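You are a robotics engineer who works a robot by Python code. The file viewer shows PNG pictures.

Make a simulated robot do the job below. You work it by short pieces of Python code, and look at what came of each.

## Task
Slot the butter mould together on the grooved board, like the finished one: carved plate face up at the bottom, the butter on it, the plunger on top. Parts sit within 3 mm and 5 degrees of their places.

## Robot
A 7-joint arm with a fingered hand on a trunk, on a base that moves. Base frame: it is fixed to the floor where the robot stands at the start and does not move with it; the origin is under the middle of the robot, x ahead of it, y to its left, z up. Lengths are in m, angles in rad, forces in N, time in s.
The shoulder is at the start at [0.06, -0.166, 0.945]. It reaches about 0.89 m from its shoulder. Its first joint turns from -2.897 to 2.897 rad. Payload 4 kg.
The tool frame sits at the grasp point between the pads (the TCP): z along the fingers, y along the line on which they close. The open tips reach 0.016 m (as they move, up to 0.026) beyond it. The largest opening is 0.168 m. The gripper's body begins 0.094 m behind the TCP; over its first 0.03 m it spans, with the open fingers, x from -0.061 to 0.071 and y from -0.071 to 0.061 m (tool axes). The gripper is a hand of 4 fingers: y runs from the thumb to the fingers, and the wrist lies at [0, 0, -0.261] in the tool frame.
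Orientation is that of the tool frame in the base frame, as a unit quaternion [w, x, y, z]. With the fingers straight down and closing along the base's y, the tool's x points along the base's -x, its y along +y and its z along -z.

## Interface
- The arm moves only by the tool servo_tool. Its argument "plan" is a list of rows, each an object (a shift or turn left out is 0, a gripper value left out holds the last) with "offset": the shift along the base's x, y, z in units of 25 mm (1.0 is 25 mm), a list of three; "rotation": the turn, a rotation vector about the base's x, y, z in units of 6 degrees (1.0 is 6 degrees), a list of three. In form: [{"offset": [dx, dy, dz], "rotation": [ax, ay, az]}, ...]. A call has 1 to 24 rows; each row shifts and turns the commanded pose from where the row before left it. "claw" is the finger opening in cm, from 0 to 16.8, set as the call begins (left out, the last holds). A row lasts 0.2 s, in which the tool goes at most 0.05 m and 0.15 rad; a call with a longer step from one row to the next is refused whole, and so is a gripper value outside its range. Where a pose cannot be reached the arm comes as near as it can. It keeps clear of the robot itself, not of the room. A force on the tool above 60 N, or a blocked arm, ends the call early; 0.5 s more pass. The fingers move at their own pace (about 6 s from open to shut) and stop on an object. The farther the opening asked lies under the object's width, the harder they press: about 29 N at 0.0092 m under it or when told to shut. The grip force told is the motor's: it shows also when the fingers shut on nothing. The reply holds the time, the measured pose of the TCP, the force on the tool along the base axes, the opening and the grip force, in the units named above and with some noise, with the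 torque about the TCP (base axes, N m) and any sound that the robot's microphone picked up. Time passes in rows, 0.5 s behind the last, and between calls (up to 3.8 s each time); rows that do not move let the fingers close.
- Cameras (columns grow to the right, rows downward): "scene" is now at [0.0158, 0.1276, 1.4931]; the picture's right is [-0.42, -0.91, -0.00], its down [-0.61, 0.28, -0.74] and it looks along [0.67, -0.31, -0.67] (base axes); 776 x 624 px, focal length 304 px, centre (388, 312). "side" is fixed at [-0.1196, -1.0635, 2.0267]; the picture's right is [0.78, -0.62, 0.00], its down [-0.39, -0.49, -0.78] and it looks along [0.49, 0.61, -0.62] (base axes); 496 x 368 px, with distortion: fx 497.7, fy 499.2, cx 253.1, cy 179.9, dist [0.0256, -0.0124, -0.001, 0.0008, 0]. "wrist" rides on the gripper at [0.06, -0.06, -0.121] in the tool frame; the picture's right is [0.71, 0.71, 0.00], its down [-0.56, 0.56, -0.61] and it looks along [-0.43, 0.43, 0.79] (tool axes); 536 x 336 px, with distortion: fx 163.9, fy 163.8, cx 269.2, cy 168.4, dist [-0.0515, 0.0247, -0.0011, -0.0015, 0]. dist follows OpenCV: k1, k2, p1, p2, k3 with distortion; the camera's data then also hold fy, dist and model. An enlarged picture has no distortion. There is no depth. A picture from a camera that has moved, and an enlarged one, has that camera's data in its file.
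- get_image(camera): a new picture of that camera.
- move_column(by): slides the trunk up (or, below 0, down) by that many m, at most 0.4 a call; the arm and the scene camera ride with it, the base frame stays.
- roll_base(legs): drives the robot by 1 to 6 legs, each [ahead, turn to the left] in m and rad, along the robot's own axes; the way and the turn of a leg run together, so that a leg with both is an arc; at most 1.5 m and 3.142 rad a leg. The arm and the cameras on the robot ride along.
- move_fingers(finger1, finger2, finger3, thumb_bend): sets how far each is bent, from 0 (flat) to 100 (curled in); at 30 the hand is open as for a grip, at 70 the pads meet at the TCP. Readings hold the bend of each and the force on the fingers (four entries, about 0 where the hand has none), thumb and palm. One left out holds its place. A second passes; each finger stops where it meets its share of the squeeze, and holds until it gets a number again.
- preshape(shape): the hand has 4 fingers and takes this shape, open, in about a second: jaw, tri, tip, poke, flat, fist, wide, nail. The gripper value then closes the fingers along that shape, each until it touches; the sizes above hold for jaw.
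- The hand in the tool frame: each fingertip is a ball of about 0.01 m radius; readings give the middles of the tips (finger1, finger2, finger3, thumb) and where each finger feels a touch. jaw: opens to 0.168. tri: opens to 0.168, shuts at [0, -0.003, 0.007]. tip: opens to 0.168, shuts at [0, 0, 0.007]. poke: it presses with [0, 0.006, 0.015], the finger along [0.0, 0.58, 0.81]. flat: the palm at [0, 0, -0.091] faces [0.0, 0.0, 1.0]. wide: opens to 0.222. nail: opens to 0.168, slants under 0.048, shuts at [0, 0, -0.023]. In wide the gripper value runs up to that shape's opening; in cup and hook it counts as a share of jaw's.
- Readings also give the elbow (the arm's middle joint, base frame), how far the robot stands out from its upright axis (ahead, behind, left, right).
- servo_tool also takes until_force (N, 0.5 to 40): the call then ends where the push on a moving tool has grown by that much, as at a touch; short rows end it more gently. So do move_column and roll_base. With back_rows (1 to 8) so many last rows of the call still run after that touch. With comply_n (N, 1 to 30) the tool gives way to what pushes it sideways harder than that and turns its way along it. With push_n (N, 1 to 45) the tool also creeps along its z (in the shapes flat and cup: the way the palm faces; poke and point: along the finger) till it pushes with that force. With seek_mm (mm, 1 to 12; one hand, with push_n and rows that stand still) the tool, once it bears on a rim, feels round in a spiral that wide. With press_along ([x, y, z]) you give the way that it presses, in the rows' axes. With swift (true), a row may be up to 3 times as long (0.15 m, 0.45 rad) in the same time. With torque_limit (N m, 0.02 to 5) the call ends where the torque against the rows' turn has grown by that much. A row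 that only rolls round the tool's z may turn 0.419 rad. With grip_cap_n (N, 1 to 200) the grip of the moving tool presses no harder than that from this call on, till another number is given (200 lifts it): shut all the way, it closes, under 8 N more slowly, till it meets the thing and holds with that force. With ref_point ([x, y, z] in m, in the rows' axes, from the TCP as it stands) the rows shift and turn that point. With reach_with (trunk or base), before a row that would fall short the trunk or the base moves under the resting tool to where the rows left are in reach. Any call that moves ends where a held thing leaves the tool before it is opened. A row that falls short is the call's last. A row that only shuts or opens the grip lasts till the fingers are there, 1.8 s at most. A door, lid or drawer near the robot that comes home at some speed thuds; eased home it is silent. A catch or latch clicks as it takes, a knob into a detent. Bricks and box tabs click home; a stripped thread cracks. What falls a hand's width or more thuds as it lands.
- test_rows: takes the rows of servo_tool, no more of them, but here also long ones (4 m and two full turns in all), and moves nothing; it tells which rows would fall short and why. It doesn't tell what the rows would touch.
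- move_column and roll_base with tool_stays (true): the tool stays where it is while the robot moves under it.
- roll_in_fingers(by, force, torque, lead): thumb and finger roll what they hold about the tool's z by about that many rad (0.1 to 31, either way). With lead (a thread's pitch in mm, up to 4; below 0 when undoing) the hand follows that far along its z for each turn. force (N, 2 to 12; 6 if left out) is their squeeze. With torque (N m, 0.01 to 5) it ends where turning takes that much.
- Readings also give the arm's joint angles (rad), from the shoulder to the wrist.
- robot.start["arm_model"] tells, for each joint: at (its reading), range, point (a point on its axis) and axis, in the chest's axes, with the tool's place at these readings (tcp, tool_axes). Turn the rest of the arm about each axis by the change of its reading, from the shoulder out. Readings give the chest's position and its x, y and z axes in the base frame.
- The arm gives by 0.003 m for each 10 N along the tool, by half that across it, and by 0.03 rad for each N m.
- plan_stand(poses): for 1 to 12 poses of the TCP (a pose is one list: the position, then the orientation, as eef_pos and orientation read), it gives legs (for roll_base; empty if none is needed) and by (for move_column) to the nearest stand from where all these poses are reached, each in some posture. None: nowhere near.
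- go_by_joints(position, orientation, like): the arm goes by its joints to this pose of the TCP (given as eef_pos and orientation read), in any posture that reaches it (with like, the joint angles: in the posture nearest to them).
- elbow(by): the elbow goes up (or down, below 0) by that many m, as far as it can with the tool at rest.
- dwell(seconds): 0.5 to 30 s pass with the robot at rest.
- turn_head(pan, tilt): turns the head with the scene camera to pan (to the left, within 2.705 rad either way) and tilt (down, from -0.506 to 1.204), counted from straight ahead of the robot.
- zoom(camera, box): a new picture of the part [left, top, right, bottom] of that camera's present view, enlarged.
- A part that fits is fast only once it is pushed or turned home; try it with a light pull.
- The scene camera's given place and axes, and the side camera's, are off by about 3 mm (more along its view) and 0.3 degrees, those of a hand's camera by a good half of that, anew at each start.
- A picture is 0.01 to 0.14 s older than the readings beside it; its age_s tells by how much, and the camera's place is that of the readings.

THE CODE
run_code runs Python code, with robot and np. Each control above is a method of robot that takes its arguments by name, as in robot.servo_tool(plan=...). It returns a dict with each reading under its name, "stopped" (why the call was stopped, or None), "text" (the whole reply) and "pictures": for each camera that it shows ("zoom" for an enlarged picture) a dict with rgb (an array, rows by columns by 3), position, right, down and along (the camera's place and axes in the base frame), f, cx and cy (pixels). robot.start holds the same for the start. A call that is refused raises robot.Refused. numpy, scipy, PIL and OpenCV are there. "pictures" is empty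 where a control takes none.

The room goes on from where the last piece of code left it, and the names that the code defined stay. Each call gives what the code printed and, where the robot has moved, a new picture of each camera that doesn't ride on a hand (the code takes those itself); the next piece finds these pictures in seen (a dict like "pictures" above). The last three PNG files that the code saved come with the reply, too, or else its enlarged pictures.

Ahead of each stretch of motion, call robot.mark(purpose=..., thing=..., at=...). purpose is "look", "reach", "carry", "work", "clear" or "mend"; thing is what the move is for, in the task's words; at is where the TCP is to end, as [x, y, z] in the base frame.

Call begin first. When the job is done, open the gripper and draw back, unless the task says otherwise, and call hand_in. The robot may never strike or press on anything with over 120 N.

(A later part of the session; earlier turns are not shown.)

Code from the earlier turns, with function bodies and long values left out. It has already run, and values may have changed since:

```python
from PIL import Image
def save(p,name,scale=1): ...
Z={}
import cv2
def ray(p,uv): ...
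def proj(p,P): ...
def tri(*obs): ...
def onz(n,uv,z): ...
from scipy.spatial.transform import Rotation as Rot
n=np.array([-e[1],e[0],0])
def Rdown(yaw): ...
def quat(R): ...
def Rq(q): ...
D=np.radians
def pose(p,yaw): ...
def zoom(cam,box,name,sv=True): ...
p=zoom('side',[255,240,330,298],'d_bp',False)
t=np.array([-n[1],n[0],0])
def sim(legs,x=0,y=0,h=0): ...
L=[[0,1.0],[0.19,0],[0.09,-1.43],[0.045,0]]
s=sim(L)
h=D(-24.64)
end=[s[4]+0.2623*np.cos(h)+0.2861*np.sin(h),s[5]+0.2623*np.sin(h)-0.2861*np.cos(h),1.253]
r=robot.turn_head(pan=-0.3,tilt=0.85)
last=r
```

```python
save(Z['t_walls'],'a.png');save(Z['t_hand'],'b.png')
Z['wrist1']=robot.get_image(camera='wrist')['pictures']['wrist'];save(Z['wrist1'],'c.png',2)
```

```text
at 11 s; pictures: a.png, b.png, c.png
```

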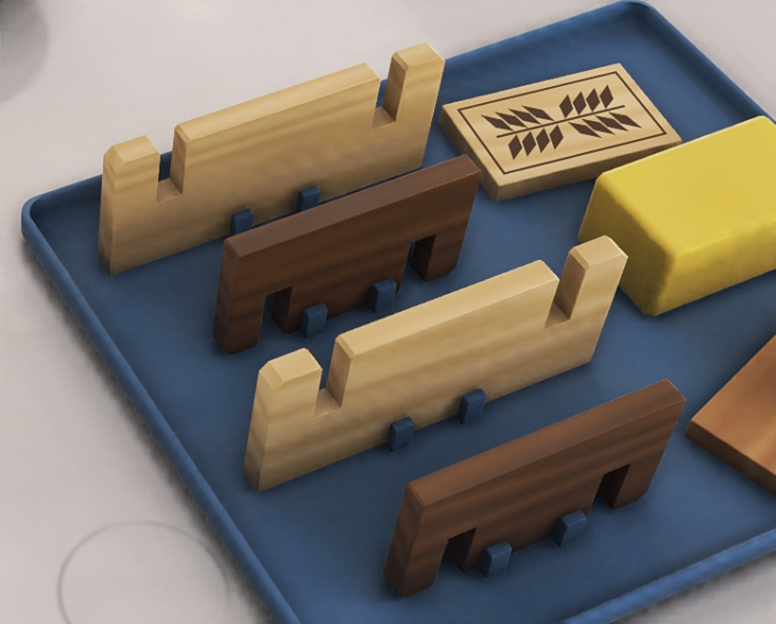

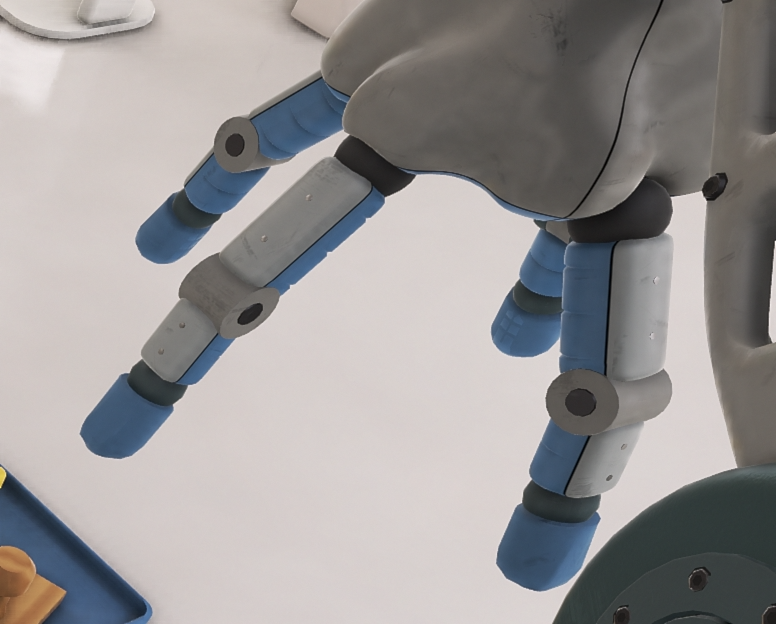

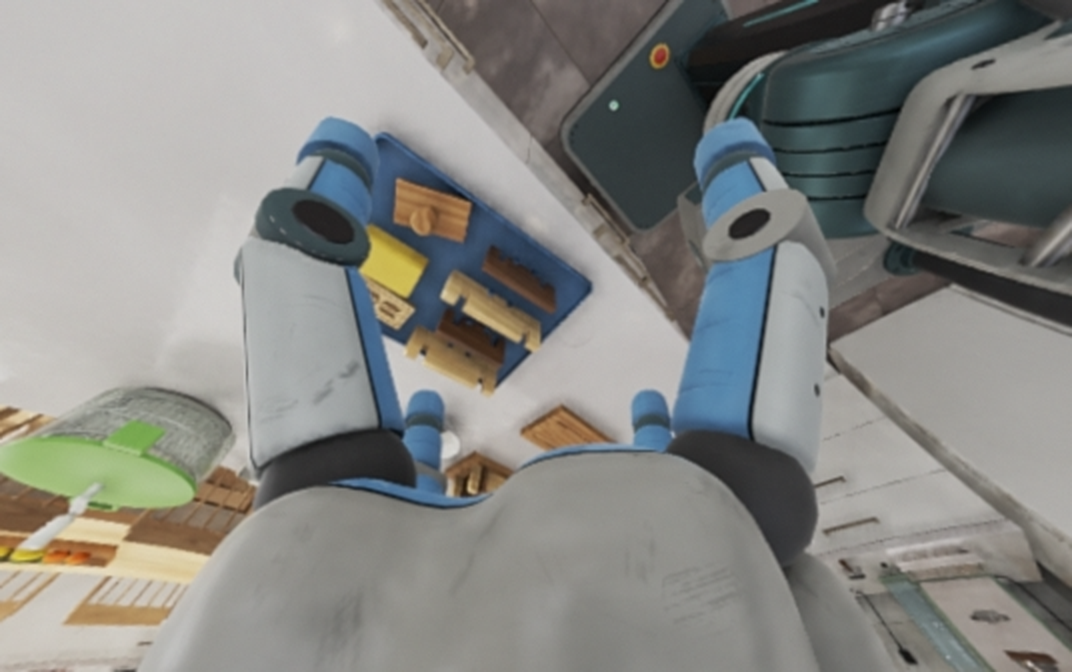

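```python
from scipy.optimize import least_squares
def Rz(a): return Rot.from_rotvec([0,0,a]).as_matrix()
# parameters (m, rad)
P=dict(BL=.1045,BW=.065,BH=.02,GW=.0425,GI=.029,GL=.085,RL=.05,RD=.004,GD=.008,PL=.048,PW=.028,PH=.012,UL=.046,UW=.027,UH=.042,
       QL=.048,QW=.028,QH=.01,WL=.083,WT=.006,WH=.07,S1=.049,S2=.063,SZ=.04,EL=.06,ET=.006,EH=.066,E1=.029,E2=.043,EZ=.03,TZ=.902,FZ=.906,C=.003)
def addobj(o,x,y,yaw): P.update({o+'.x':x,o+'.y':y,o+'.a':D(yaw)})
addobj('B',.862,.069,-25);addobj('P',.621,-.381,-25);addobj('U',.535,-.37,-18);addobj('Q',.417,-.324,8)
addobj('E1',.487,-.177,-18);addobj('W1',.545,-.195,-18);addobj('E2',.6,-.215,-18);addobj('W2',.66,-.23,-18);addobj('F',1.03,-.03,-25)
def basez(o,p): return p['TZ'] if o in('B','F') else p['FZ']
def objT(o,p):
    R=Rz(p[o+'.a'])
    if o+'.r' in p: R=R@Rot.from_rotvec([p[o+'.r'],p[o+'.p'],0]).as_matrix()
    return R,np.array([p[o+'.x'],p[o+'.y'],p[o+'.z'] if o+'.z' in p else basez(o,p)])
_c={}
def ev(s,p):
    if s not in _c: _c[s]=compile(s,'','eval')
    return np.array(eval(_c[s],{},p),float)
def wp(o,s,p=None):
    p=p or P;R,T=objT(o,p);return R@ev(s,p)+T
GR={}
def grp(nm): return GR.get(nm,{'s':'cs','t':'ct','d':'cd','w':'cw'}[nm[0]])
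PRI={}
for g,st,sr in(('cs',.006,.006),('ct',.003,.005),('cd',.006,.006),('cw',.002,.003)):
    for i in range(6): P[g+str(i)]=0.;PRI[g+str(i)]=(0,st if i<3 else sr)
def cam(nm,p=None):
    p=p or P;c=dict(Z[nm]);g=grp(nm);R=np.c_[c['right'],c['down'],c['along']]
    c['position']=c['position']+R@np.array([p[g+str(i)] for i in range(3)])
    R=R@Rot.from_rotvec([p[g+str(i)] for i in range(3,6)]).as_matrix()
    c['right'],c['down'],c['along']=R.T;return c
OBS=[]
def ob(nm,o,lst):
    for s,u,v in lst: OBS.append((nm,o,s,np.array([u,v],float)))
ob('t_board','B',[('BW,BL,BH',57.5,212),('BW,-BL,BH',633.5,94),('-BW,-BL,BH',706,348),('-BW,BL,BH',75,490),('-BW,BL,0',90,525),('-BW,-BL,0',710.5,383),('GW,GL,BH',116,243),('GW,-GL,BH',594.5,143),('-GW,-GL,BH',637,314),('-GW,GL,BH',131,427),('GI,GL,BH',118.5,268),('GI,-GL,BH',600.5,167.5),('-GI,GL,BH',128.5,398),('-GI,-GL,BH',630.5,288),('GI,RL,BH',219.5,248),('-GI,RL,BH',233.5,376),('GI,-RL,BH',504,187),('-GI,-RL,BH',531.5,310),('-GI,-RL,BH-RD',532,316),('-GI,-GL,BH-GD',634,303)])
ob('s_board','B',[('-BW,BL,BH',67,386),('BW,BL,BH',166,202),('BW,-BL,BH',648,202),('-BW,-BL,BH',598,386),('-BW,-BL,0',604,424),('-BW,BL,0',83,424),('-GW,GL,BH',133,352),('-GW,-GL,BH',559,352),('GW,GL,BH',196,230),('GW,-GL,BH',595,230),('GI,RL,BH',270,247),('-GI,RL,BH',230.5,333.5),('GI,-RL,BH',507,247),('-GI,-RL,BH',478,333.5)])
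ob('d_board','B',[('-BW,BL,BH',87,85),('BW,BL,BH',303,57),('BW,-BL,BH',408,272),('-BW,-BL,BH',171,307),('-BW,-BL,0',173,335),('-GW,GL,BH',131,98),('-GW,-GL,BH',204,279),('GW,GL,BH',275,80),('GW,-GL,BH',360,256),('-GI,RL,BH',166,131),('GI,RL,BH',270,117)])
ob('t_parts','P',[('PW,PL,PH',94,108),('PW,-PL,PH',302,59),('-PW,-PL,PH',373,148),('-PW,PL,PH',160,202),('-PW,PL,0',157,221)])
ob('s_parts','P',[('PW,PL,PH',124,75),('PW,-PL,PH',385,71),('-PW,PL,PH',146,172),('-PW,PL,0',144,195)])
ob('d_bp','P',[(s,u/2,v/2) for s,u,v in [('PW,PL,PH',698,139),('-PW,PL,PH',466,186),('-PW,-PL,PH',602,499),('PW,-PL,PH',847,446),('-PW,-PL,0',602,532),('PW,-PL,0',844,479)]])
ob('t_parts','Q',[('QW,QL,QH',384,475),('QW,-QL,QH',527,334),('-QW,-QL,QH',668,419),('-QW,QL,QH',529,570),('QW,QL,0',379,492)])
ob('s_parts','Q',[('QW,QL,QH',249,464),('-QW,-QL,QH',615,479),('-QW,QL,QH',362,586),('QW,QL,0',246,488),('-QW,-QL,0',607,502)])
ob('d_tray','Q',[('-QW,QL,QH',125,246),('-QW,-QL,QH',187,305),('QW,-QL,QH',234,275),('QW,QL,QH',170,218)])
ob('t_walls','E1',[('ET,EL,EH',409,482),('-ET,EL,EH',423,504),('ET,-EL,EH',669,379),('-ET,-EL,EH',686,400),('-ET,E2,EZ',447,539),('-ET,E1,EZ',476,527),('-ET,-E1,EZ',603,475),('-ET,-E2,EZ',630,464)])
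ob('s_walls','E1',[('ET,EL,EH',243,431),('-ET,EL,EH',246,452),('ET,-EL,EH',597,397),('-ET,-EL,EH',604,418),('-ET,E2,EZ',295,515),('-ET,E1,EZ',334,511),('-ET,-E1,EZ',506,494),('-ET,-E2,EZ',545,490)])
ob('t_walls','E2',[('ET,EL,EH',225,239),('-ET,EL,EH',237,258),('ET,-EL,EH',467,154),('-ET,-EL,EH',480,171),('-ET,E2,EZ',266,295),('-ET,E1,EZ',292,286),('-ET,-E1,EZ',411,242),('-ET,-E2,EZ',436,233)])
ob('s_walls','E2',[('ET,EL,EH',188,181),('-ET,EL,EH',190,197),('ET,-EL,EH',500,154),('-ET,-EL,EH',505,171),('-ET,E2,EZ',235,260),('-ET,E1,EZ',269,257),('-ET,-E1,EZ',422,243),('-ET,-E2,EZ',456,240)])
ob('d_tray','E1',[('-ET,-EL,EH',137,164),('-ET,EL,EH',102,88),('ET,EL,EH',112,86),('ET,-EL,EH',149,161)])
ob('t_walls','W1',[('-WT,WL,0',260,491),('-WT,-WL,0',591,361),('-WT,S2,SZ',315,418),('-WT,S1,SZ',342,408),('-WT,-S1,SZ',545,329),('-WT,-S2,SZ',570,320),('WT,S1-C,WH',338,334),('WT,-S1+C,WH',541,260)])
ob('s_walls','W1',[('-WT,WL,0',153,458),('-WT,S2,SZ',212,374),('-WT,S1,SZ',247,370),('-WT,-S1,SZ',517,345),('-WT,-S2,SZ',551,341),('WT,S1-C,WH',249,281),('WT,-S1+C,WH',512,257)])
ob('t_walls','W2',[('-WT,WL,0',111,274),('-WT,-WL,0',421,168),('-WT,S2,SZ',158,202),('-WT,S1,SZ',182,194),('-WT,-S1,SZ',372,128),('-WT,-S2,SZ',396,120),('WT,S1-C,WH',178,124),('WT,-S1+C,WH',365,63)])
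ob('s_walls','W2',[('-WT,WL,0',115,235),('-WT,S2,SZ',165,154),('-WT,S1,SZ',196,151),('-WT,-S1,SZ',438,131),('-WT,-S2,SZ',469,128),('WT,S1-C,WH',197,68),('WT,-S1+C,WH',433,50)])
ob('t_parts','U',[('UW,UL,UH',274,187),('UW,-UL,UH',470,118),('-UW,-UL,UH',563,206),('-UW,UL,UH',362,282),('-UW,UL,0',339,356),('-UW,-UL,0',529,282)])
ob('s_parts','U',[('UW,UL,UH',242,157),('UW,-UL,UH',508,134),('-UW,-UL,UH',565,231),('-UW,UL,UH',287,256),('-UW,UL,0',274,355),('-UW,-UL,0',537,328)])
ob('d_bp','U',[(s,u/2,v/2) for s,u,v in [('UW,UL,UH',362,191),('-UW,UL,UH',144,258),('-UW,-UL,UH',311,560),('UW,-UL,UH',540,484),('-UW,-UL,0',311,687),('UW,-UL,0',531,612)]])
def resid(p,obs):
    cs={};out=[]
    for nm,o,s,uv in obs:
        if nm not in cs: cs[nm]=cam(nm,p)
        out.append(proj(cs[nm],wp(o,s,p))[0]-uv)
    return np.array(out)
def fit(keys,obs,sig=1.0,show=2.5,apply=True):
    x0=np.array([P[k] for k in keys])
    def f(x):
        p=dict(P);p.update(zip(keys,x))
        return np.r_[resid(p,obs).ravel()/sig,[(p[k]-PRI[k][0])/PRI[k][1] for k in keys if k in PRI],(x-x0)/1.0]
    s=least_squares(f,x0,x_scale=0.001,loss='soft_l1',f_scale=1.5)
    p=dict(P);p.update(zip(keys,map(float,s.x)))
    if apply: P.update(p)
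    r=resid(p,obs);print('rms',np.sqrt((r**2).mean()).round(2))
    for o_,e in zip(obs,r):
        if np.abs(e).max()>show: print('  ',o_[:3],e.round(1))
    sd=np.sqrt(np.diag(np.linalg.inv(s.jac.T@s.jac)))
    def ang(k): return k[-2:] in('.a','.r','.p') or (k[0]=='c' and k[-1] in '345')
    print('; '.join(f"{k}={np.degrees(p[k]):.2f}±{np.degrees(e):.2f}°" if ang(k) else f"{k}={p[k]*1000:.1f}±{e*1000:.1f}" for k,e in zip(keys,sd)))
    return p
_=fit([k for k in P if not k.startswith(('cw','F.'))],OBS)
```

```text
rms 0.78
   ('t_parts', 'U', '-UW,UL,0') [-4.2  0.8]
   ('s_parts', 'U', '-UW,UL,0') [-3.  -0.4]
BL=105.1±0.6; BW=64.8±0.4; BH=19.3±0.3; GW=43.1±0.3; GI=30.5±0.2; GL=85.8±0.5; RL=50.7±0.3; RD=3.3±0.6; GD=8.2±0.6; PL=49.5±0.3; PW=29.3±0.2; PH=10.5±0.3; UL=47.1±0.3; UW=27.2±0.2; UH=42.9±0.3; QL=49.2±0.3; QW=29.2±0.2; QH=10.3±0.3; WL=84.5±0.5; WT=6.1±0.2; WH=70.8±0.6; S1=50.1±0.3; S2=62.9±0.3; SZ=39.0±0.4; EL=60.8±0.3; ET=5.4±0.1; EH=64.9±0.5; E1=30.3±0.2; E2=43.7±0.3; EZ=32.8±0.4; TZ=899.3±4.5; FZ=902.1±4.4; C=1.8±0.2; B.x=871.6±4.5; B.y=70.2±3.4; B.a=-25.50±0.19°; P.x=626.7±3.9; P.y=-382.7±3.5; P.a=-23.80±0.23°; U.x=539.1±3.6; U.y=-370.9±3.4; U.a=-17.29±0.24°; Q.x=450.1±3.3; Q.y=-324.2±3.2; Q.a=1.90±0.22°; E1.x=493.4±3.2; E1.y=-178.2±2.9; E1.a=-17.61±0.23°; W1.x=560.2±3.4; W1.y=-199.1±3.0; W1.a=-17.29±0.23°; E2.x=627.5±3.7; E2.y=-220.0±3.2; E2.a=-17.33±0.25°; W2.x=689.5±3.9; W2.y=-239.4±3.3; W2.a=-17.39±0.25°; cs0=0.3±2.7; cs1=0.8±2.9; cs2=-0.4±2.7; cs3=0.08±0.09°; cs4=-0.18±0.15°; cs5=0.27±0.13°; ct0=0.1±2.8; ct1=0.2±2.6; ct2=-0.6±2.6; ct3=0.09±0.11°; ct4=-0.25±0.14°; ct5=0.27±0.14°; cd0=2.8±4.8; cd1=0.1±4.3; cd2=1.3±5.7; cd3=-0.01±0.10°; cd4=0.09±0.16°; cd5=0.13±0.16°
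at 11 s; pictures: none, as the robot has not moved
```

```python
from scipy.spatial.transform import Slerp
def cur(): return np.array(last['eef_pos'],float),toolR()
# tool axes to four digits, from the hand camera's given axes
def camR(c): return np.c_[c['right'],c['down'],c['along']]
def toolR(): return Rq(last['orientation'])
def path_rows(pts,R0,R1,blend=0.04,vmax=0.04,wmax=0.13,rot_span=(0,1),nmin=3,N=None):
    pts=[np.array(p,float) for p in pts];dense=[pts[0]]
    for i in range(1,len(pts)-1):
        a,b,c=pts[i-1],pts[i],pts[i+1];la,lc=np.linalg.norm(a-b),np.linalg.norm(c-b)
        bl=blend[i-1] if isinstance(blend,(list,tuple)) else blend
        ba,bc=bl if isinstance(bl,(list,tuple)) else (bl,bl)
        p0=b+(a-b)/la*min(ba,la*(1 if i==1 else .5));p2=b+(c-b)/lc*min(bc,lc*(1 if i==len(pts)-2 else .5))
        dense+=[(1-s)**2*p0+2*s*(1-s)*b+s*s*p2 for s in np.linspace(0,1,20)]
    dense=np.array(dense+[pts[-1]]);S=np.r_[0,np.cumsum(np.linalg.norm(np.diff(dense,axis=0),axis=1)+1e-12)];S/=S[-1]
    rv=Rot.from_matrix(R1@R0.T).as_rotvec()
    for k in ([N] if N else range(nmin,80)):
        u=(np.arange(k)+.5)/k;v=np.minimum(1,np.minimum(u,1-u)/.3);v=np.sin(v*np.pi/2);s=np.r_[0,np.cumsum(v)]/v.sum()
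        X=np.c_[[np.interp(s,S,dense[:,j]) for j in range(3)]].T
        q=np.clip((s-rot_span[0])/(rot_span[1]-rot_span[0]),0,1)
        dX=np.diff(X,axis=0);dq=np.diff(q)
        if np.linalg.norm(dX,axis=1).max()<=vmax and dq.max()*np.linalg.norm(rv)<=wmax: break
    return [dict(offset=(d/.025).tolist(),rotation=(rv*w/D(6)).tolist()) for d,w in zip(dX,dq)]
def brief(r):
    R=Rq(r['orientation'])
    print('t',r['time_s'],'stop',r['stopped'],'pos',np.array(r['eef_pos']),'yaw',round(np.degrees(np.arctan2(R[1,1],R[0,1])),2),'z',R[:,2],'F',r['force'],'T',r['torque'],'w',r['grip_width'],'gf',r['grasp_force'],'chest',r['chest position'][2])
def servo(rows,**k):
    global last
    for i in range(0,len(rows),24):
        last=robot.servo_tool(plan=rows[i:i+24],**k);brief(last)
        if last['stopped']: break
    return last
def plan(pts,R1=None,**k):
    p,R=cur();return path_rows([p]+list(pts),R,R if R1 is None else R1,**k)
def hold(nn=1): return [dict(offset=[0,0,0],rotation=[0,0,0])]*nn
def test(seq):
    p,R=cur();rows=[]
    for q,yaw in seq:
        R1=Rdown(D(yaw)) if np.isscalar(yaw) else yaw
        rows.append(dict(offset=((np.array(q)-p)/.025).tolist(),rotation=(Rot.from_matrix(R1@R.T).as_rotvec()/D(6)).tolist()));p,R=np.array(q),R1
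    print(robot.test_rows(plan=rows)['text'])
def at(o,s,z): q=wp(o,s);q[2]=z;return q
print('fin',[np.array([(onz(cam('t_fin'),uv,P['TZ']+P['BH'])-wp('B','0,0,0'))@Rz(P['B.a'])]) for uv in [(85,321),(629,227),(689,427),(104,541)]])
test([(at('W2','0,0,0',1.03),-17.4),(at('W2','0,0,0',.965),-17.4),(at('W2','0,0,0',1.02),-17.4),(at('B','.037,0,0',1.02),-25.5),(at('B','.037,0,0',.975),-25.5),(at('B','.037,0,0',1.02),-25.5),(at('W1','0,0,0',1.05),-17.4),(at('B','-.037,0,0',1.05),-25.5),(at('P','0,0,0',1.03),66),(at('P','0,0,0',.927),66),(at('P','0,0,0',1.03),66),(at('B','0,0,0',1.04),64.5),(at('B','0,0,0',.94),64.5),(at('B','0,.056,0',1.06),64.5),(at('Q','0,0,0',1.06),0),(at('Q','0,0,0',.95),0)])
```

```text
fin [array([[0.3419, 0.0868, 0.0193]]), array([[ 0.3419, -0.1234,  0.0193]]), array([[ 0.2112, -0.1232,  0.0193]]), array([[0.2085, 0.0861, 0.0193]])]
Traceback (most recent call last):
  File "code11", line 44, in <module>
    test([(at('W2','0,0,0',1.03),-17.4),(at('W2','0,0,0',.965),-17.4),(at('W2','0,0,0',1.02),-17.4),(at('B','.037,0,0',1.02),-25.5),(at('B','.037,0,0',.975),-25.5),(at('B','.037,0,0',1.02),-25.5),(at('W1','0,0,0',1.05),-17.4),(at('B','-.037,0,0',1.05),-25.5),(at('P','0,0,0',1.03),66),(at('P','0,0,0',.927),66),(at('P','0,0,0',1.03),66),(at('B','0,0,0',1.04),64.5),(at('B','0,0,0',.94),64.5),(at('B','0,.056,0',1.06),64.5),(at('Q','0,0,0',1.06),0),(at('Q','0,0,0',.95),0)])
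    ~~~~^^^^^^^^^^^^^^^^^^^^^^^^^^^^^^^^^^^^^^^^^^^^^^^^^^^^^^^^^^^^^^^^^^^^^^^^^^^^^^^^^^^^^^^^^^^^^^^^^^^^^^^^^^^^^^^^^^^^^^^^^^^^^^^^^^^^^^^^^^^^^^^^^^^^^^^^^^^^^^^^^^^^^^^^^^^^^^^^^^^^^^^^^^^^^^^^^^^^^^^^^^^^^^^^^^^^^^^^^^^^^^^^^^^^^^^^^^^^^^^^^^^^^^^^^^^^^^^^^^^^^^^^^^^^^^^^^^^^^^^^^^^^^^^^^^^^^^^^^^^^^^^^^^^^^^^^^^^^^^^^^^^^^^^^^^^^^^^^^^^^^^^^^^^^^^^^^^^^^^^^^^^^^^^^^^^^^^^^^^^^^^^^^^^^^^^^^^^^^^^^^^^^^^^^^^^^^^^^^^^^^^^^^^^^^^^^^^^^^^^^^^^^^^^^^^^^^^^^^^^^^^^^^
  File "code11", line 41, in test
    print(robot.test_rows(plan=rows)['text'])
          ~~~~~~~~~~~~~~~^^^^^^^^^^^
Refused: row 16 goes too far
at 11 s; pictures: scene, side
```

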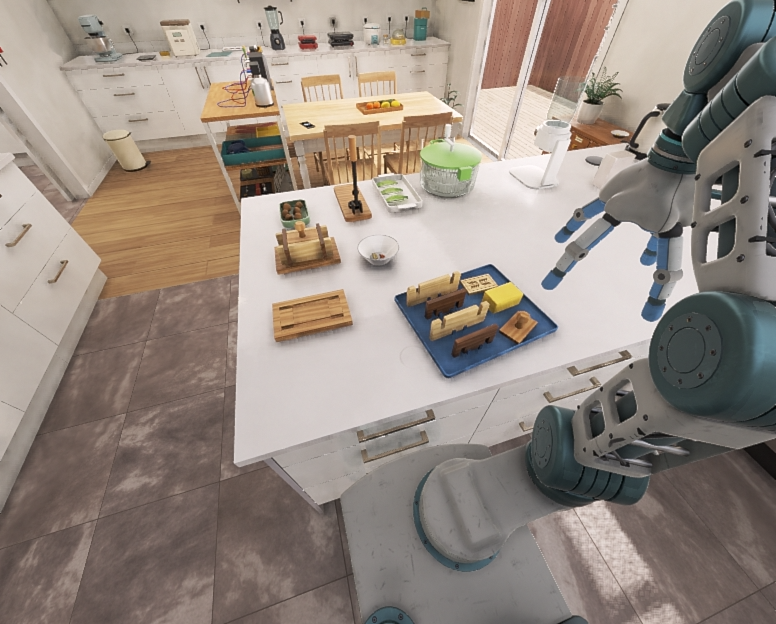

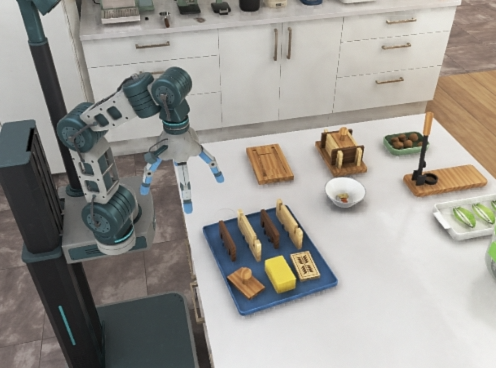

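```python
test([(at('W2','0,0,0',1.03),-17.4),(at('W2','0,0,0',.965),-17.4),(at('W2','0,0,0',1.02),-17.4),(at('B','.037,0,0',1.02),-25.5),(at('B','.037,0,0',.975),-25.5),(at('B','.037,0,0',1.02),-25.5),(at('W1','0,0,0',1.05),-17.4),(at('B','-.037,0,0',1.05),-25.5),(at('P','0,0,0',1.03),66),(at('P','0,0,0',.927),66),(at('P','0,0,0',1.03),66),(at('B','0,0,0',1.04),64.5),(at('B','0,0,0',.94),64.5),(at('B','0,.056,0',1.06),64.5)])
test([(at('B','0,.056,0',1.06),64.5),(at('Q','0,0,0',1.06),0),(at('Q','0,0,0',.95),0),(at('E1','0,0,0',.96),-17)])
print('bowl',[(onz(cam('scene1'),uv,.945)-wp('B','0,0,0'))@Rz(P['B.a']) for uv in [(357,249),(399,247),(378,263)]])
```

```text
every row is in reach
fingertips at the last pose, as now bent (base frame): [[0.812, 0.159, 1.053], [0.936, 0.203, 1.053], [0.98, 0.079, 1.053], [0.856, 0.035, 1.053]]
every row is in reach
fingertips at the last pose, as now bent (base frame): [[0.521, -0.09, 0.953], [0.582, -0.206, 0.953], [0.466, -0.268, 0.953], [0.405, -0.152, 0.953]]
bowl [array([ 0.2094, -0.1831,  0.0457]), array([ 0.1793, -0.3197,  0.0457]), array([ 0.1196, -0.2309,  0.0457])]
at 11 s; pictures: scene, side
```

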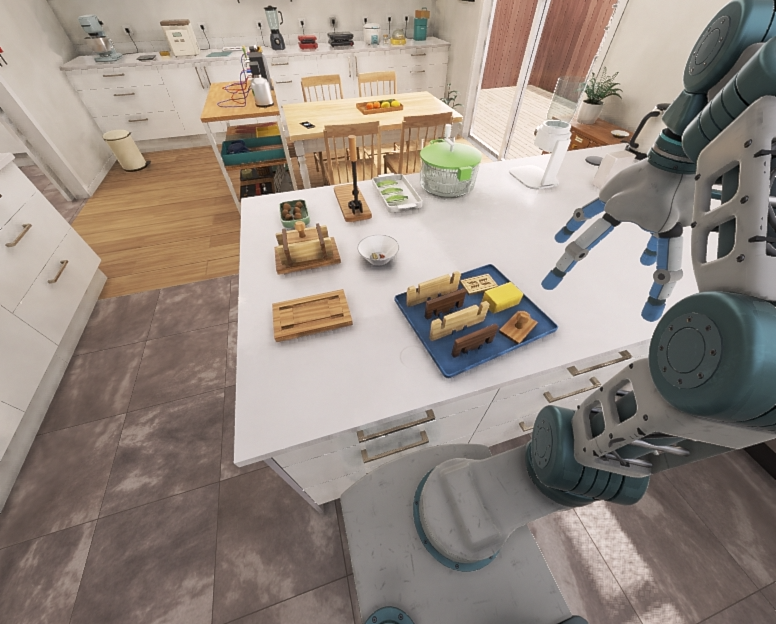

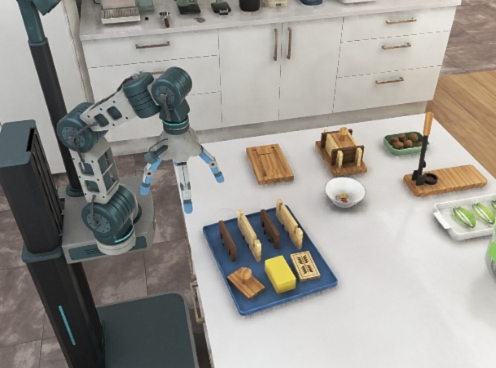

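```python
RD_={}
def wz(box,name,sv=True,scale=2):
    p=zoom('wrist',box,name,False);RD_[name]=last
    if sv: save(p,name+'.png',scale)
    return p
wz([175,80,305,160],'w1a',False);wz([175,125,305,205],'w1b',False)
g=at('W2','0,0,0',1.02)
robot.mark(purpose='reach',thing='far long wall of the mould',at=at('W2','0,0,0',.967).tolist())
last=robot.preshape(shape='tip');print(last['fingertips'],last['bend'])
servo(plan([g+[0,0,.05],g],Rdown(P['W2.a']),vmax=.045),claw=4.0)
print(last['text'])
Z['wrist2']=robot.get_image(camera='wrist')['pictures']['wrist'];save(Z['wrist2'],'c.png',2)
```

```text
[[0.1213, 0.0003, -0.0102], [-0.0004, 0.092, 0.007], [-0.1217, -0.0004, -0.01], [-0.0002, -0.093, 0.0068]] [7.0, 30.0, 7.0, 30.0]
t 15.6 stop None pos [ 0.688  -0.2406  1.0207] yaw -17.41 z [-0.0016 -0.0012 -1.    ] F [-0.4, -0.3, -0.3] T [-0.04, 0.01, 0.0] w 0.0389 gf 0.0 chest 1.1063
time_s: 15.6
eef_pos: [0.688, -0.2406, 1.0207]
orientation: [0.0, 0.806, 0.592, -0.001]
force: [-0.4, -0.3, -0.3]
torque: [-0.04, 0.01, 0.0]
grip_width: 0.0389
grasp_force: 0.0
shape: tip
bend: [5.0, 61.0, 5.0, 61.0]
finger forces: [0.0, 0.0, 0.0, 0.0, 0.0, 0.1]
fingertips: [[0.1236, -0.0002, -0.0119], [0.0001, 0.0287, 0.0074], [-0.1237, 0.0001, -0.0119], [0.0003, -0.0295, 0.0067]]
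joint angles: [0.867, -0.756, 0.417, 1.449, 0.005, 1.278, -0.244]
elbow: [0.4469, -0.0933, 1.3303]
joints allow a turn about the tool's z of: [3.316, -2.793]
trunk travel left (down, up): [-0.589, 0.001]
robot x, y, heading: [0.2273, 0.1643, -0.433]
stands out: [0.665, 0.26, 0.267, 0.312]
chest position: [0.2279, 0.1637, 1.1063]
chest axes: [[0.9083, -0.4183, 0.0], [0.4183, 0.9083, 0.0], [0.0, 0.0, 1.0]]
head pan, tilt: [-0.3, 0.85]
at 16 s; pictures: scene, side, c.png
```

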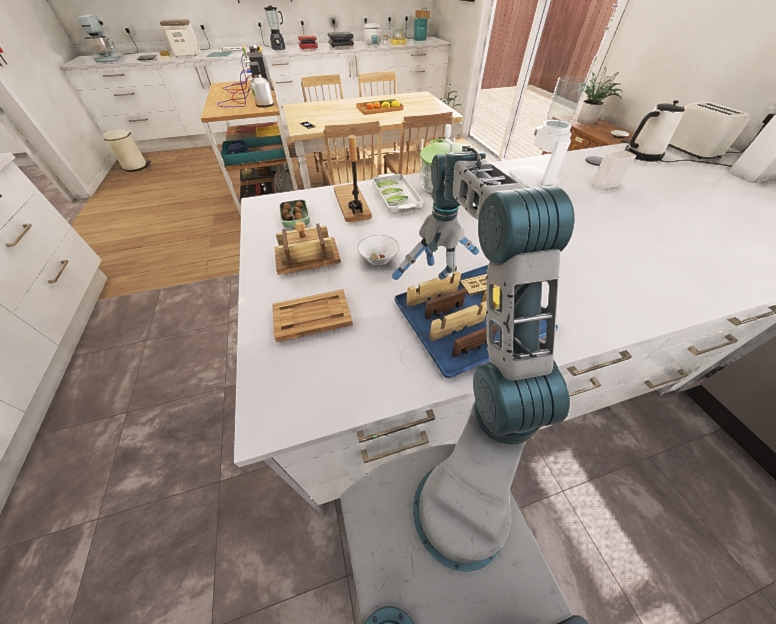

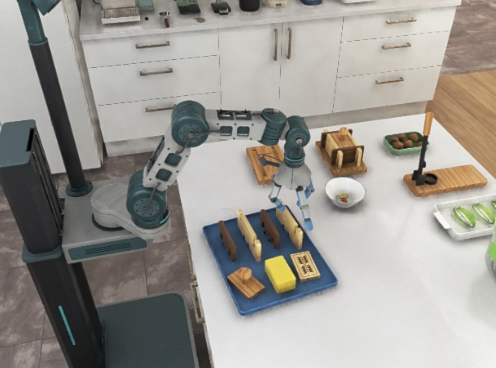

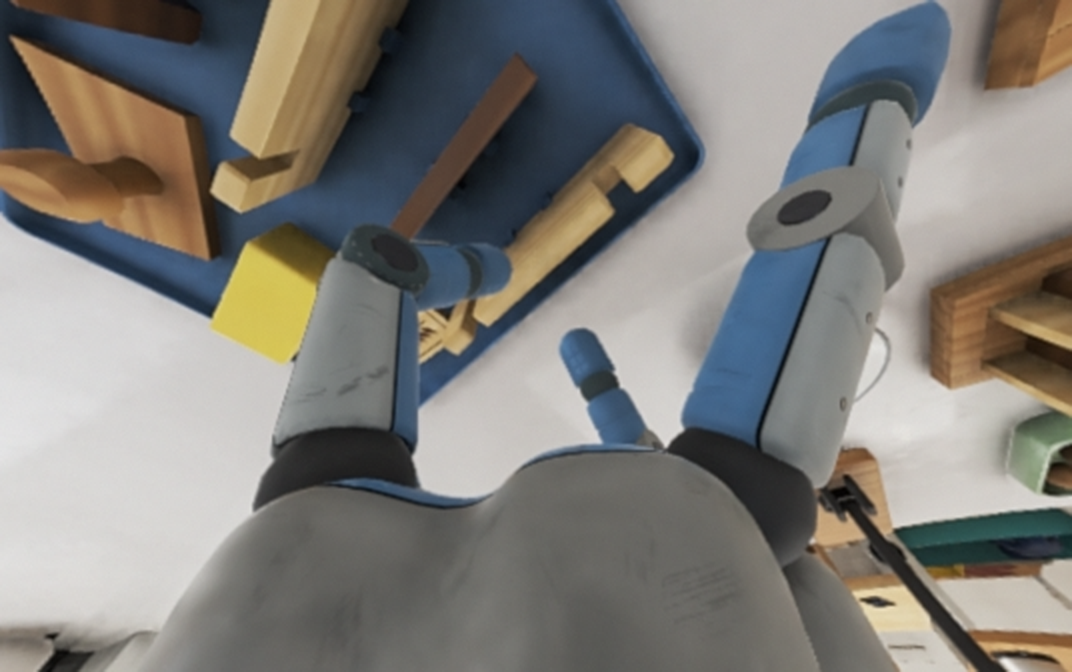

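```python
from PIL import ImageDraw
def box_edges(x,y,z0,z1):
    c=[(f'{x}',f'{y}'),(f'{x}',f'-{y}'),(f'-{x}',f'-{y}'),(f'-{x}',f'{y}')];E=[]
    for i in range(4):
        a,b=c[i],c[(i+1)%4]
        E+=[(f'{a[0]},{a[1]},{z}',f'{b[0]},{b[1]},{z}') for z in(z0,z1)]+[(f'{a[0]},{a[1]},{z0}',f'{a[0]},{a[1]},{z1}')]
    return E
def prism(th,poly):
    E=[]
    for i in range(len(poly)):
        a,b=poly[i],poly[(i+1)%len(poly)]
        E+=[(f'{s}{th},{a}',f'{s}{th},{b}') for s in('','-')]+[(f'{th},{a}',f'-{th},{a}')]
    return E
def loop(l): return [(l[i],l[(i+1)%len(l)]) for i in range(len(l))]
MOD=dict(P=box_edges('PW','PL','0','PH'),U=box_edges('UW','UL','0','UH'),Q=box_edges('QW','QL','0','QH'),
 W=prism('WT',['WL,0','WL,WH','S2,WH','S2,SZ','S1,SZ','S1,WH','-S1,WH','-S1,SZ','-S2,SZ','-S2,WH','-WL,WH','-WL,0']),
 E=prism('ET',['EL,0','EL,EH','-EL,EH','-EL,0','-E2,0','-E2,EZ','-E1,EZ','-E1,0','E1,0','E1,EZ','E2,EZ','E2,0']),
 B=box_edges('BW','BL','0','BH')+loop(['GW,GL,BH','GW,-GL,BH','-GW,-GL,BH','-GW,GL,BH'])+loop(['GI,GL,BH','GI,RL,BH','-GI,RL,BH','-GI,GL,BH'])+loop(['GI,-GL,BH','GI,-RL,BH','-GI,-RL,BH','-GI,-GL,BH'])+[('GI,RL,BH-RD','GI,-RL,BH-RD'),('-GI,RL,BH-RD','-GI,-RL,BH-RD')])
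def overlay(nm,objs,out,scale=2,gamma=1.0,crop=None):
    c=cam(nm);rgb=(255*(Z[nm]['rgb']/255.)**gamma).astype(np.uint8)
    x0,y0=(crop[:2] if crop else (0,0))
    if crop: rgb=rgb[crop[1]:crop[3],crop[0]:crop[2]]
    im=cv2.resize(rgb,None,fx=scale,fy=scale,interpolation=cv2.INTER_CUBIC)
    for o,col in zip(objs,[(255,0,0),(0,255,0),(0,255,255),(255,0,255),(255,255,255),(0,0,255),(255,128,0),(255,0,0)]):
        for a,b in MOD[o[0]]:
            A,B=wp(o,a),wp(o,b)
            if min((A-c['position'])@c['along'],(B-c['position'])@c['along'])<.01: continue
            uv=(proj(c,np.array([A,B]))-[x0,y0])*scale-.5
            cv2.line(im,tuple(int(v*16) for v in uv[0]),tuple(int(v*16) for v in uv[1]),col,1,cv2.LINE_AA,4)
    Image.fromarray(im).save(out)
wz([220,55,350,136],'w2a');wz([60,30,220,130],'w2b');wz([170,110,310,198],'w2c',False);wz([170,15,320,109],'w2d',False)
overlay('w1a',['E1','W1','Q','U'],'c.png')
```

```text
at 16 s; pictures: w2a.png, w2b.png, c.png
```

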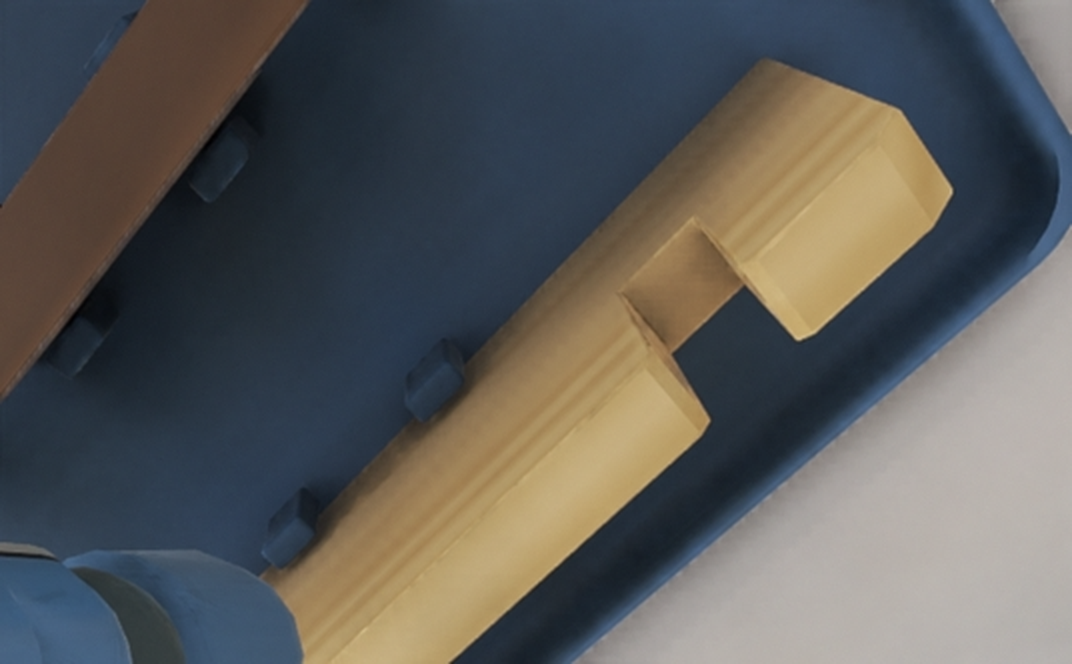

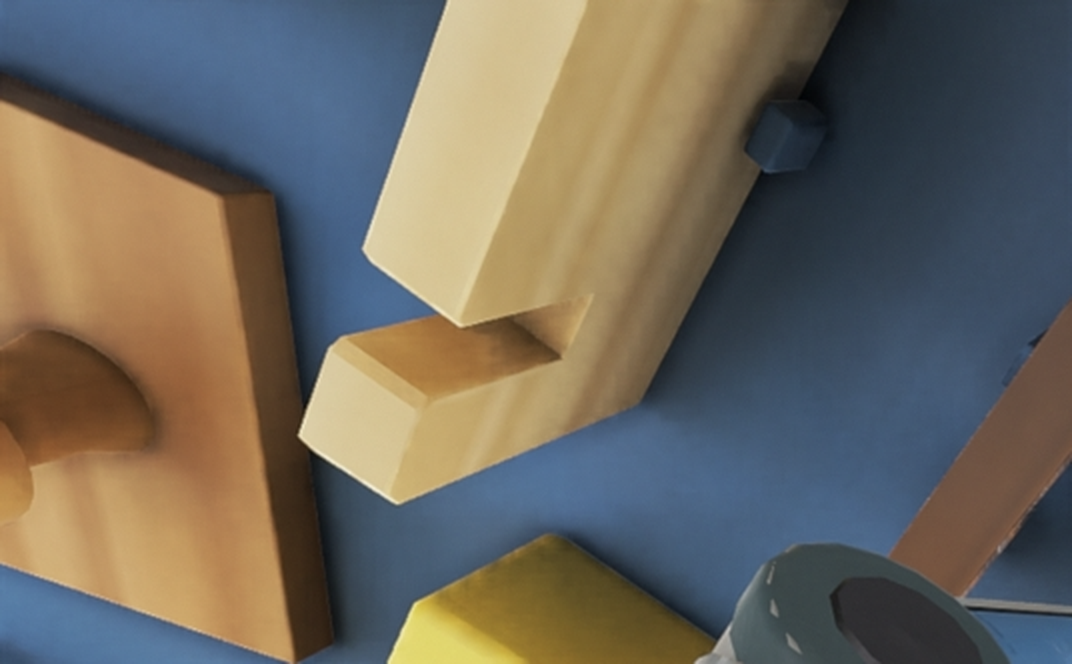

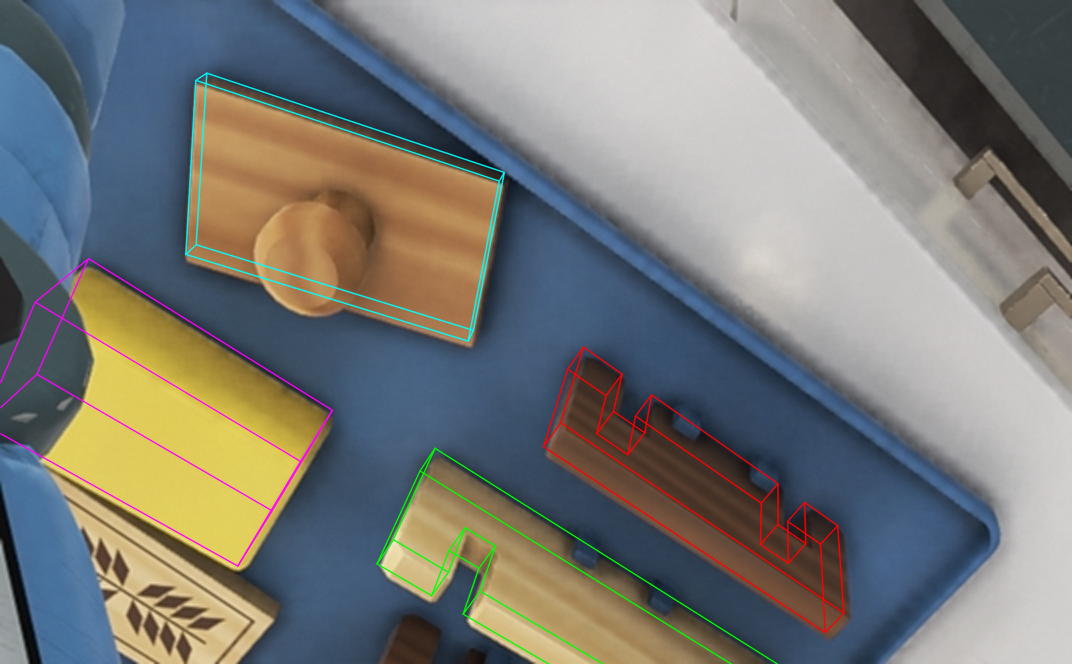

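```python
overlay('w1a',[],'a.png',gamma=.7);overlay('w1b',[],'b.png',gamma=.7);overlay('w2d',[],'c.png',gamma=.7)
```

```text
at 16 s; pictures: a.png, b.png, c.png
```

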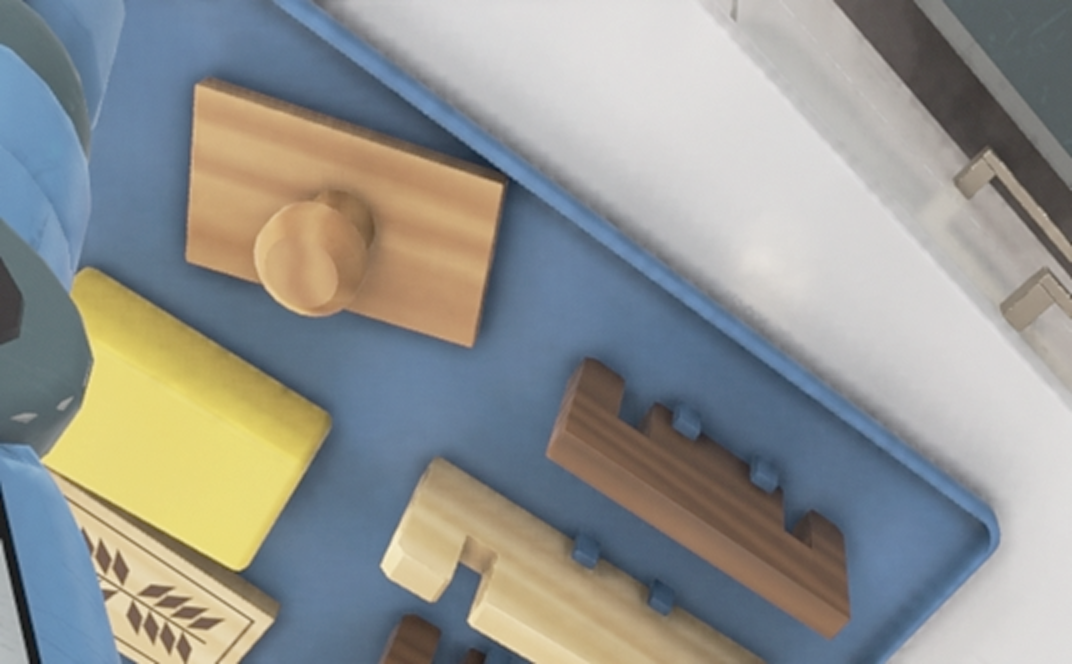

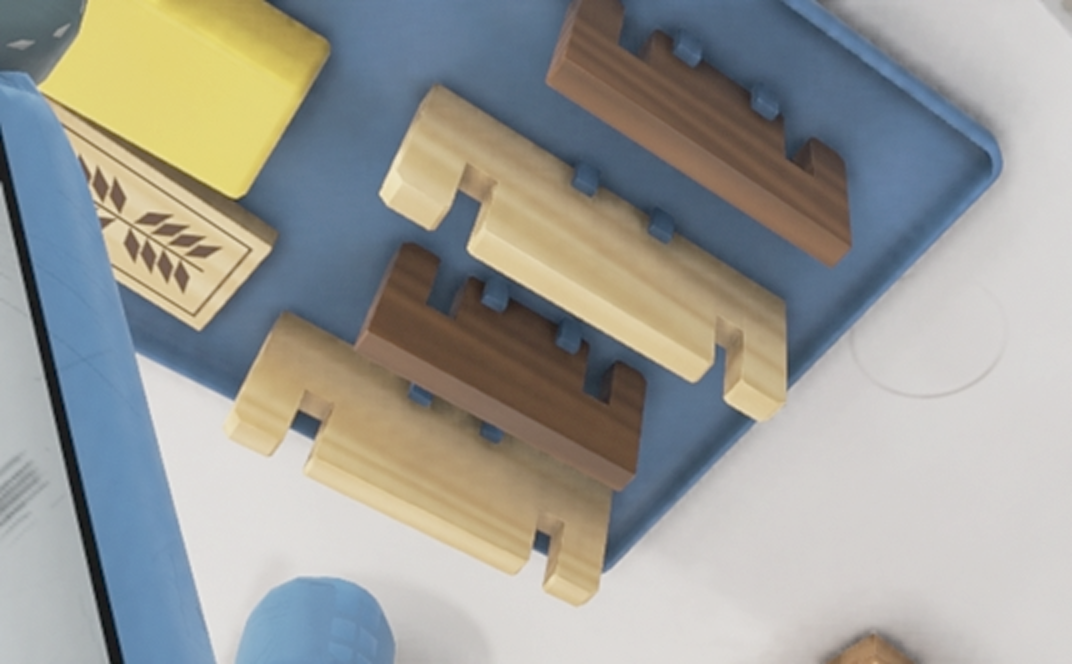

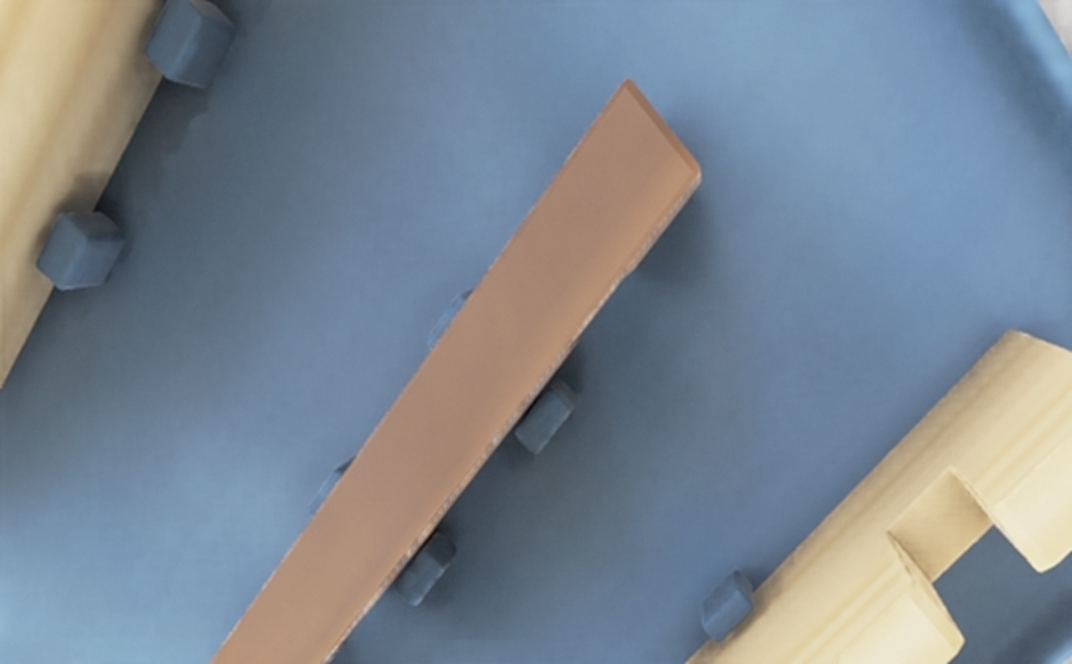

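```python
overlay('w2c',[],'a.png',gamma=.7)
def tips(r=None):
    r=r or last;return np.array(r['eef_pos'])+np.array(r['fingertips'])@Rq(r['orientation']).T
def draw_tips(nm,fn,scale,r=None):
    im=np.array(Image.open(fn).convert('RGB'));c=cam(nm)
    for q in tips(r):
        uv=proj(c,q)[0]*scale-.5;rad=c['f']*.0095/((q-c['position'])@c['along'])*scale
        cv2.circle(im,tuple(int(v*16) for v in uv),int(rad*16),(255,255,0),1,cv2.LINE_AA,4)
    Image.fromarray(im).save(fn)
zoom('scene',[385,228,490,312],'t_h2',False);overlay('t_h2',['W2'],'b.png',1);draw_tips('t_h2','b.png',1)
zoom('side',[250,165,335,240],'d_h2',False);overlay('d_h2',['W2'],'c.png',2);draw_tips('d_h2','c.png',2)
```

```text
at 16 s; pictures: a.png, b.png, c.png
```

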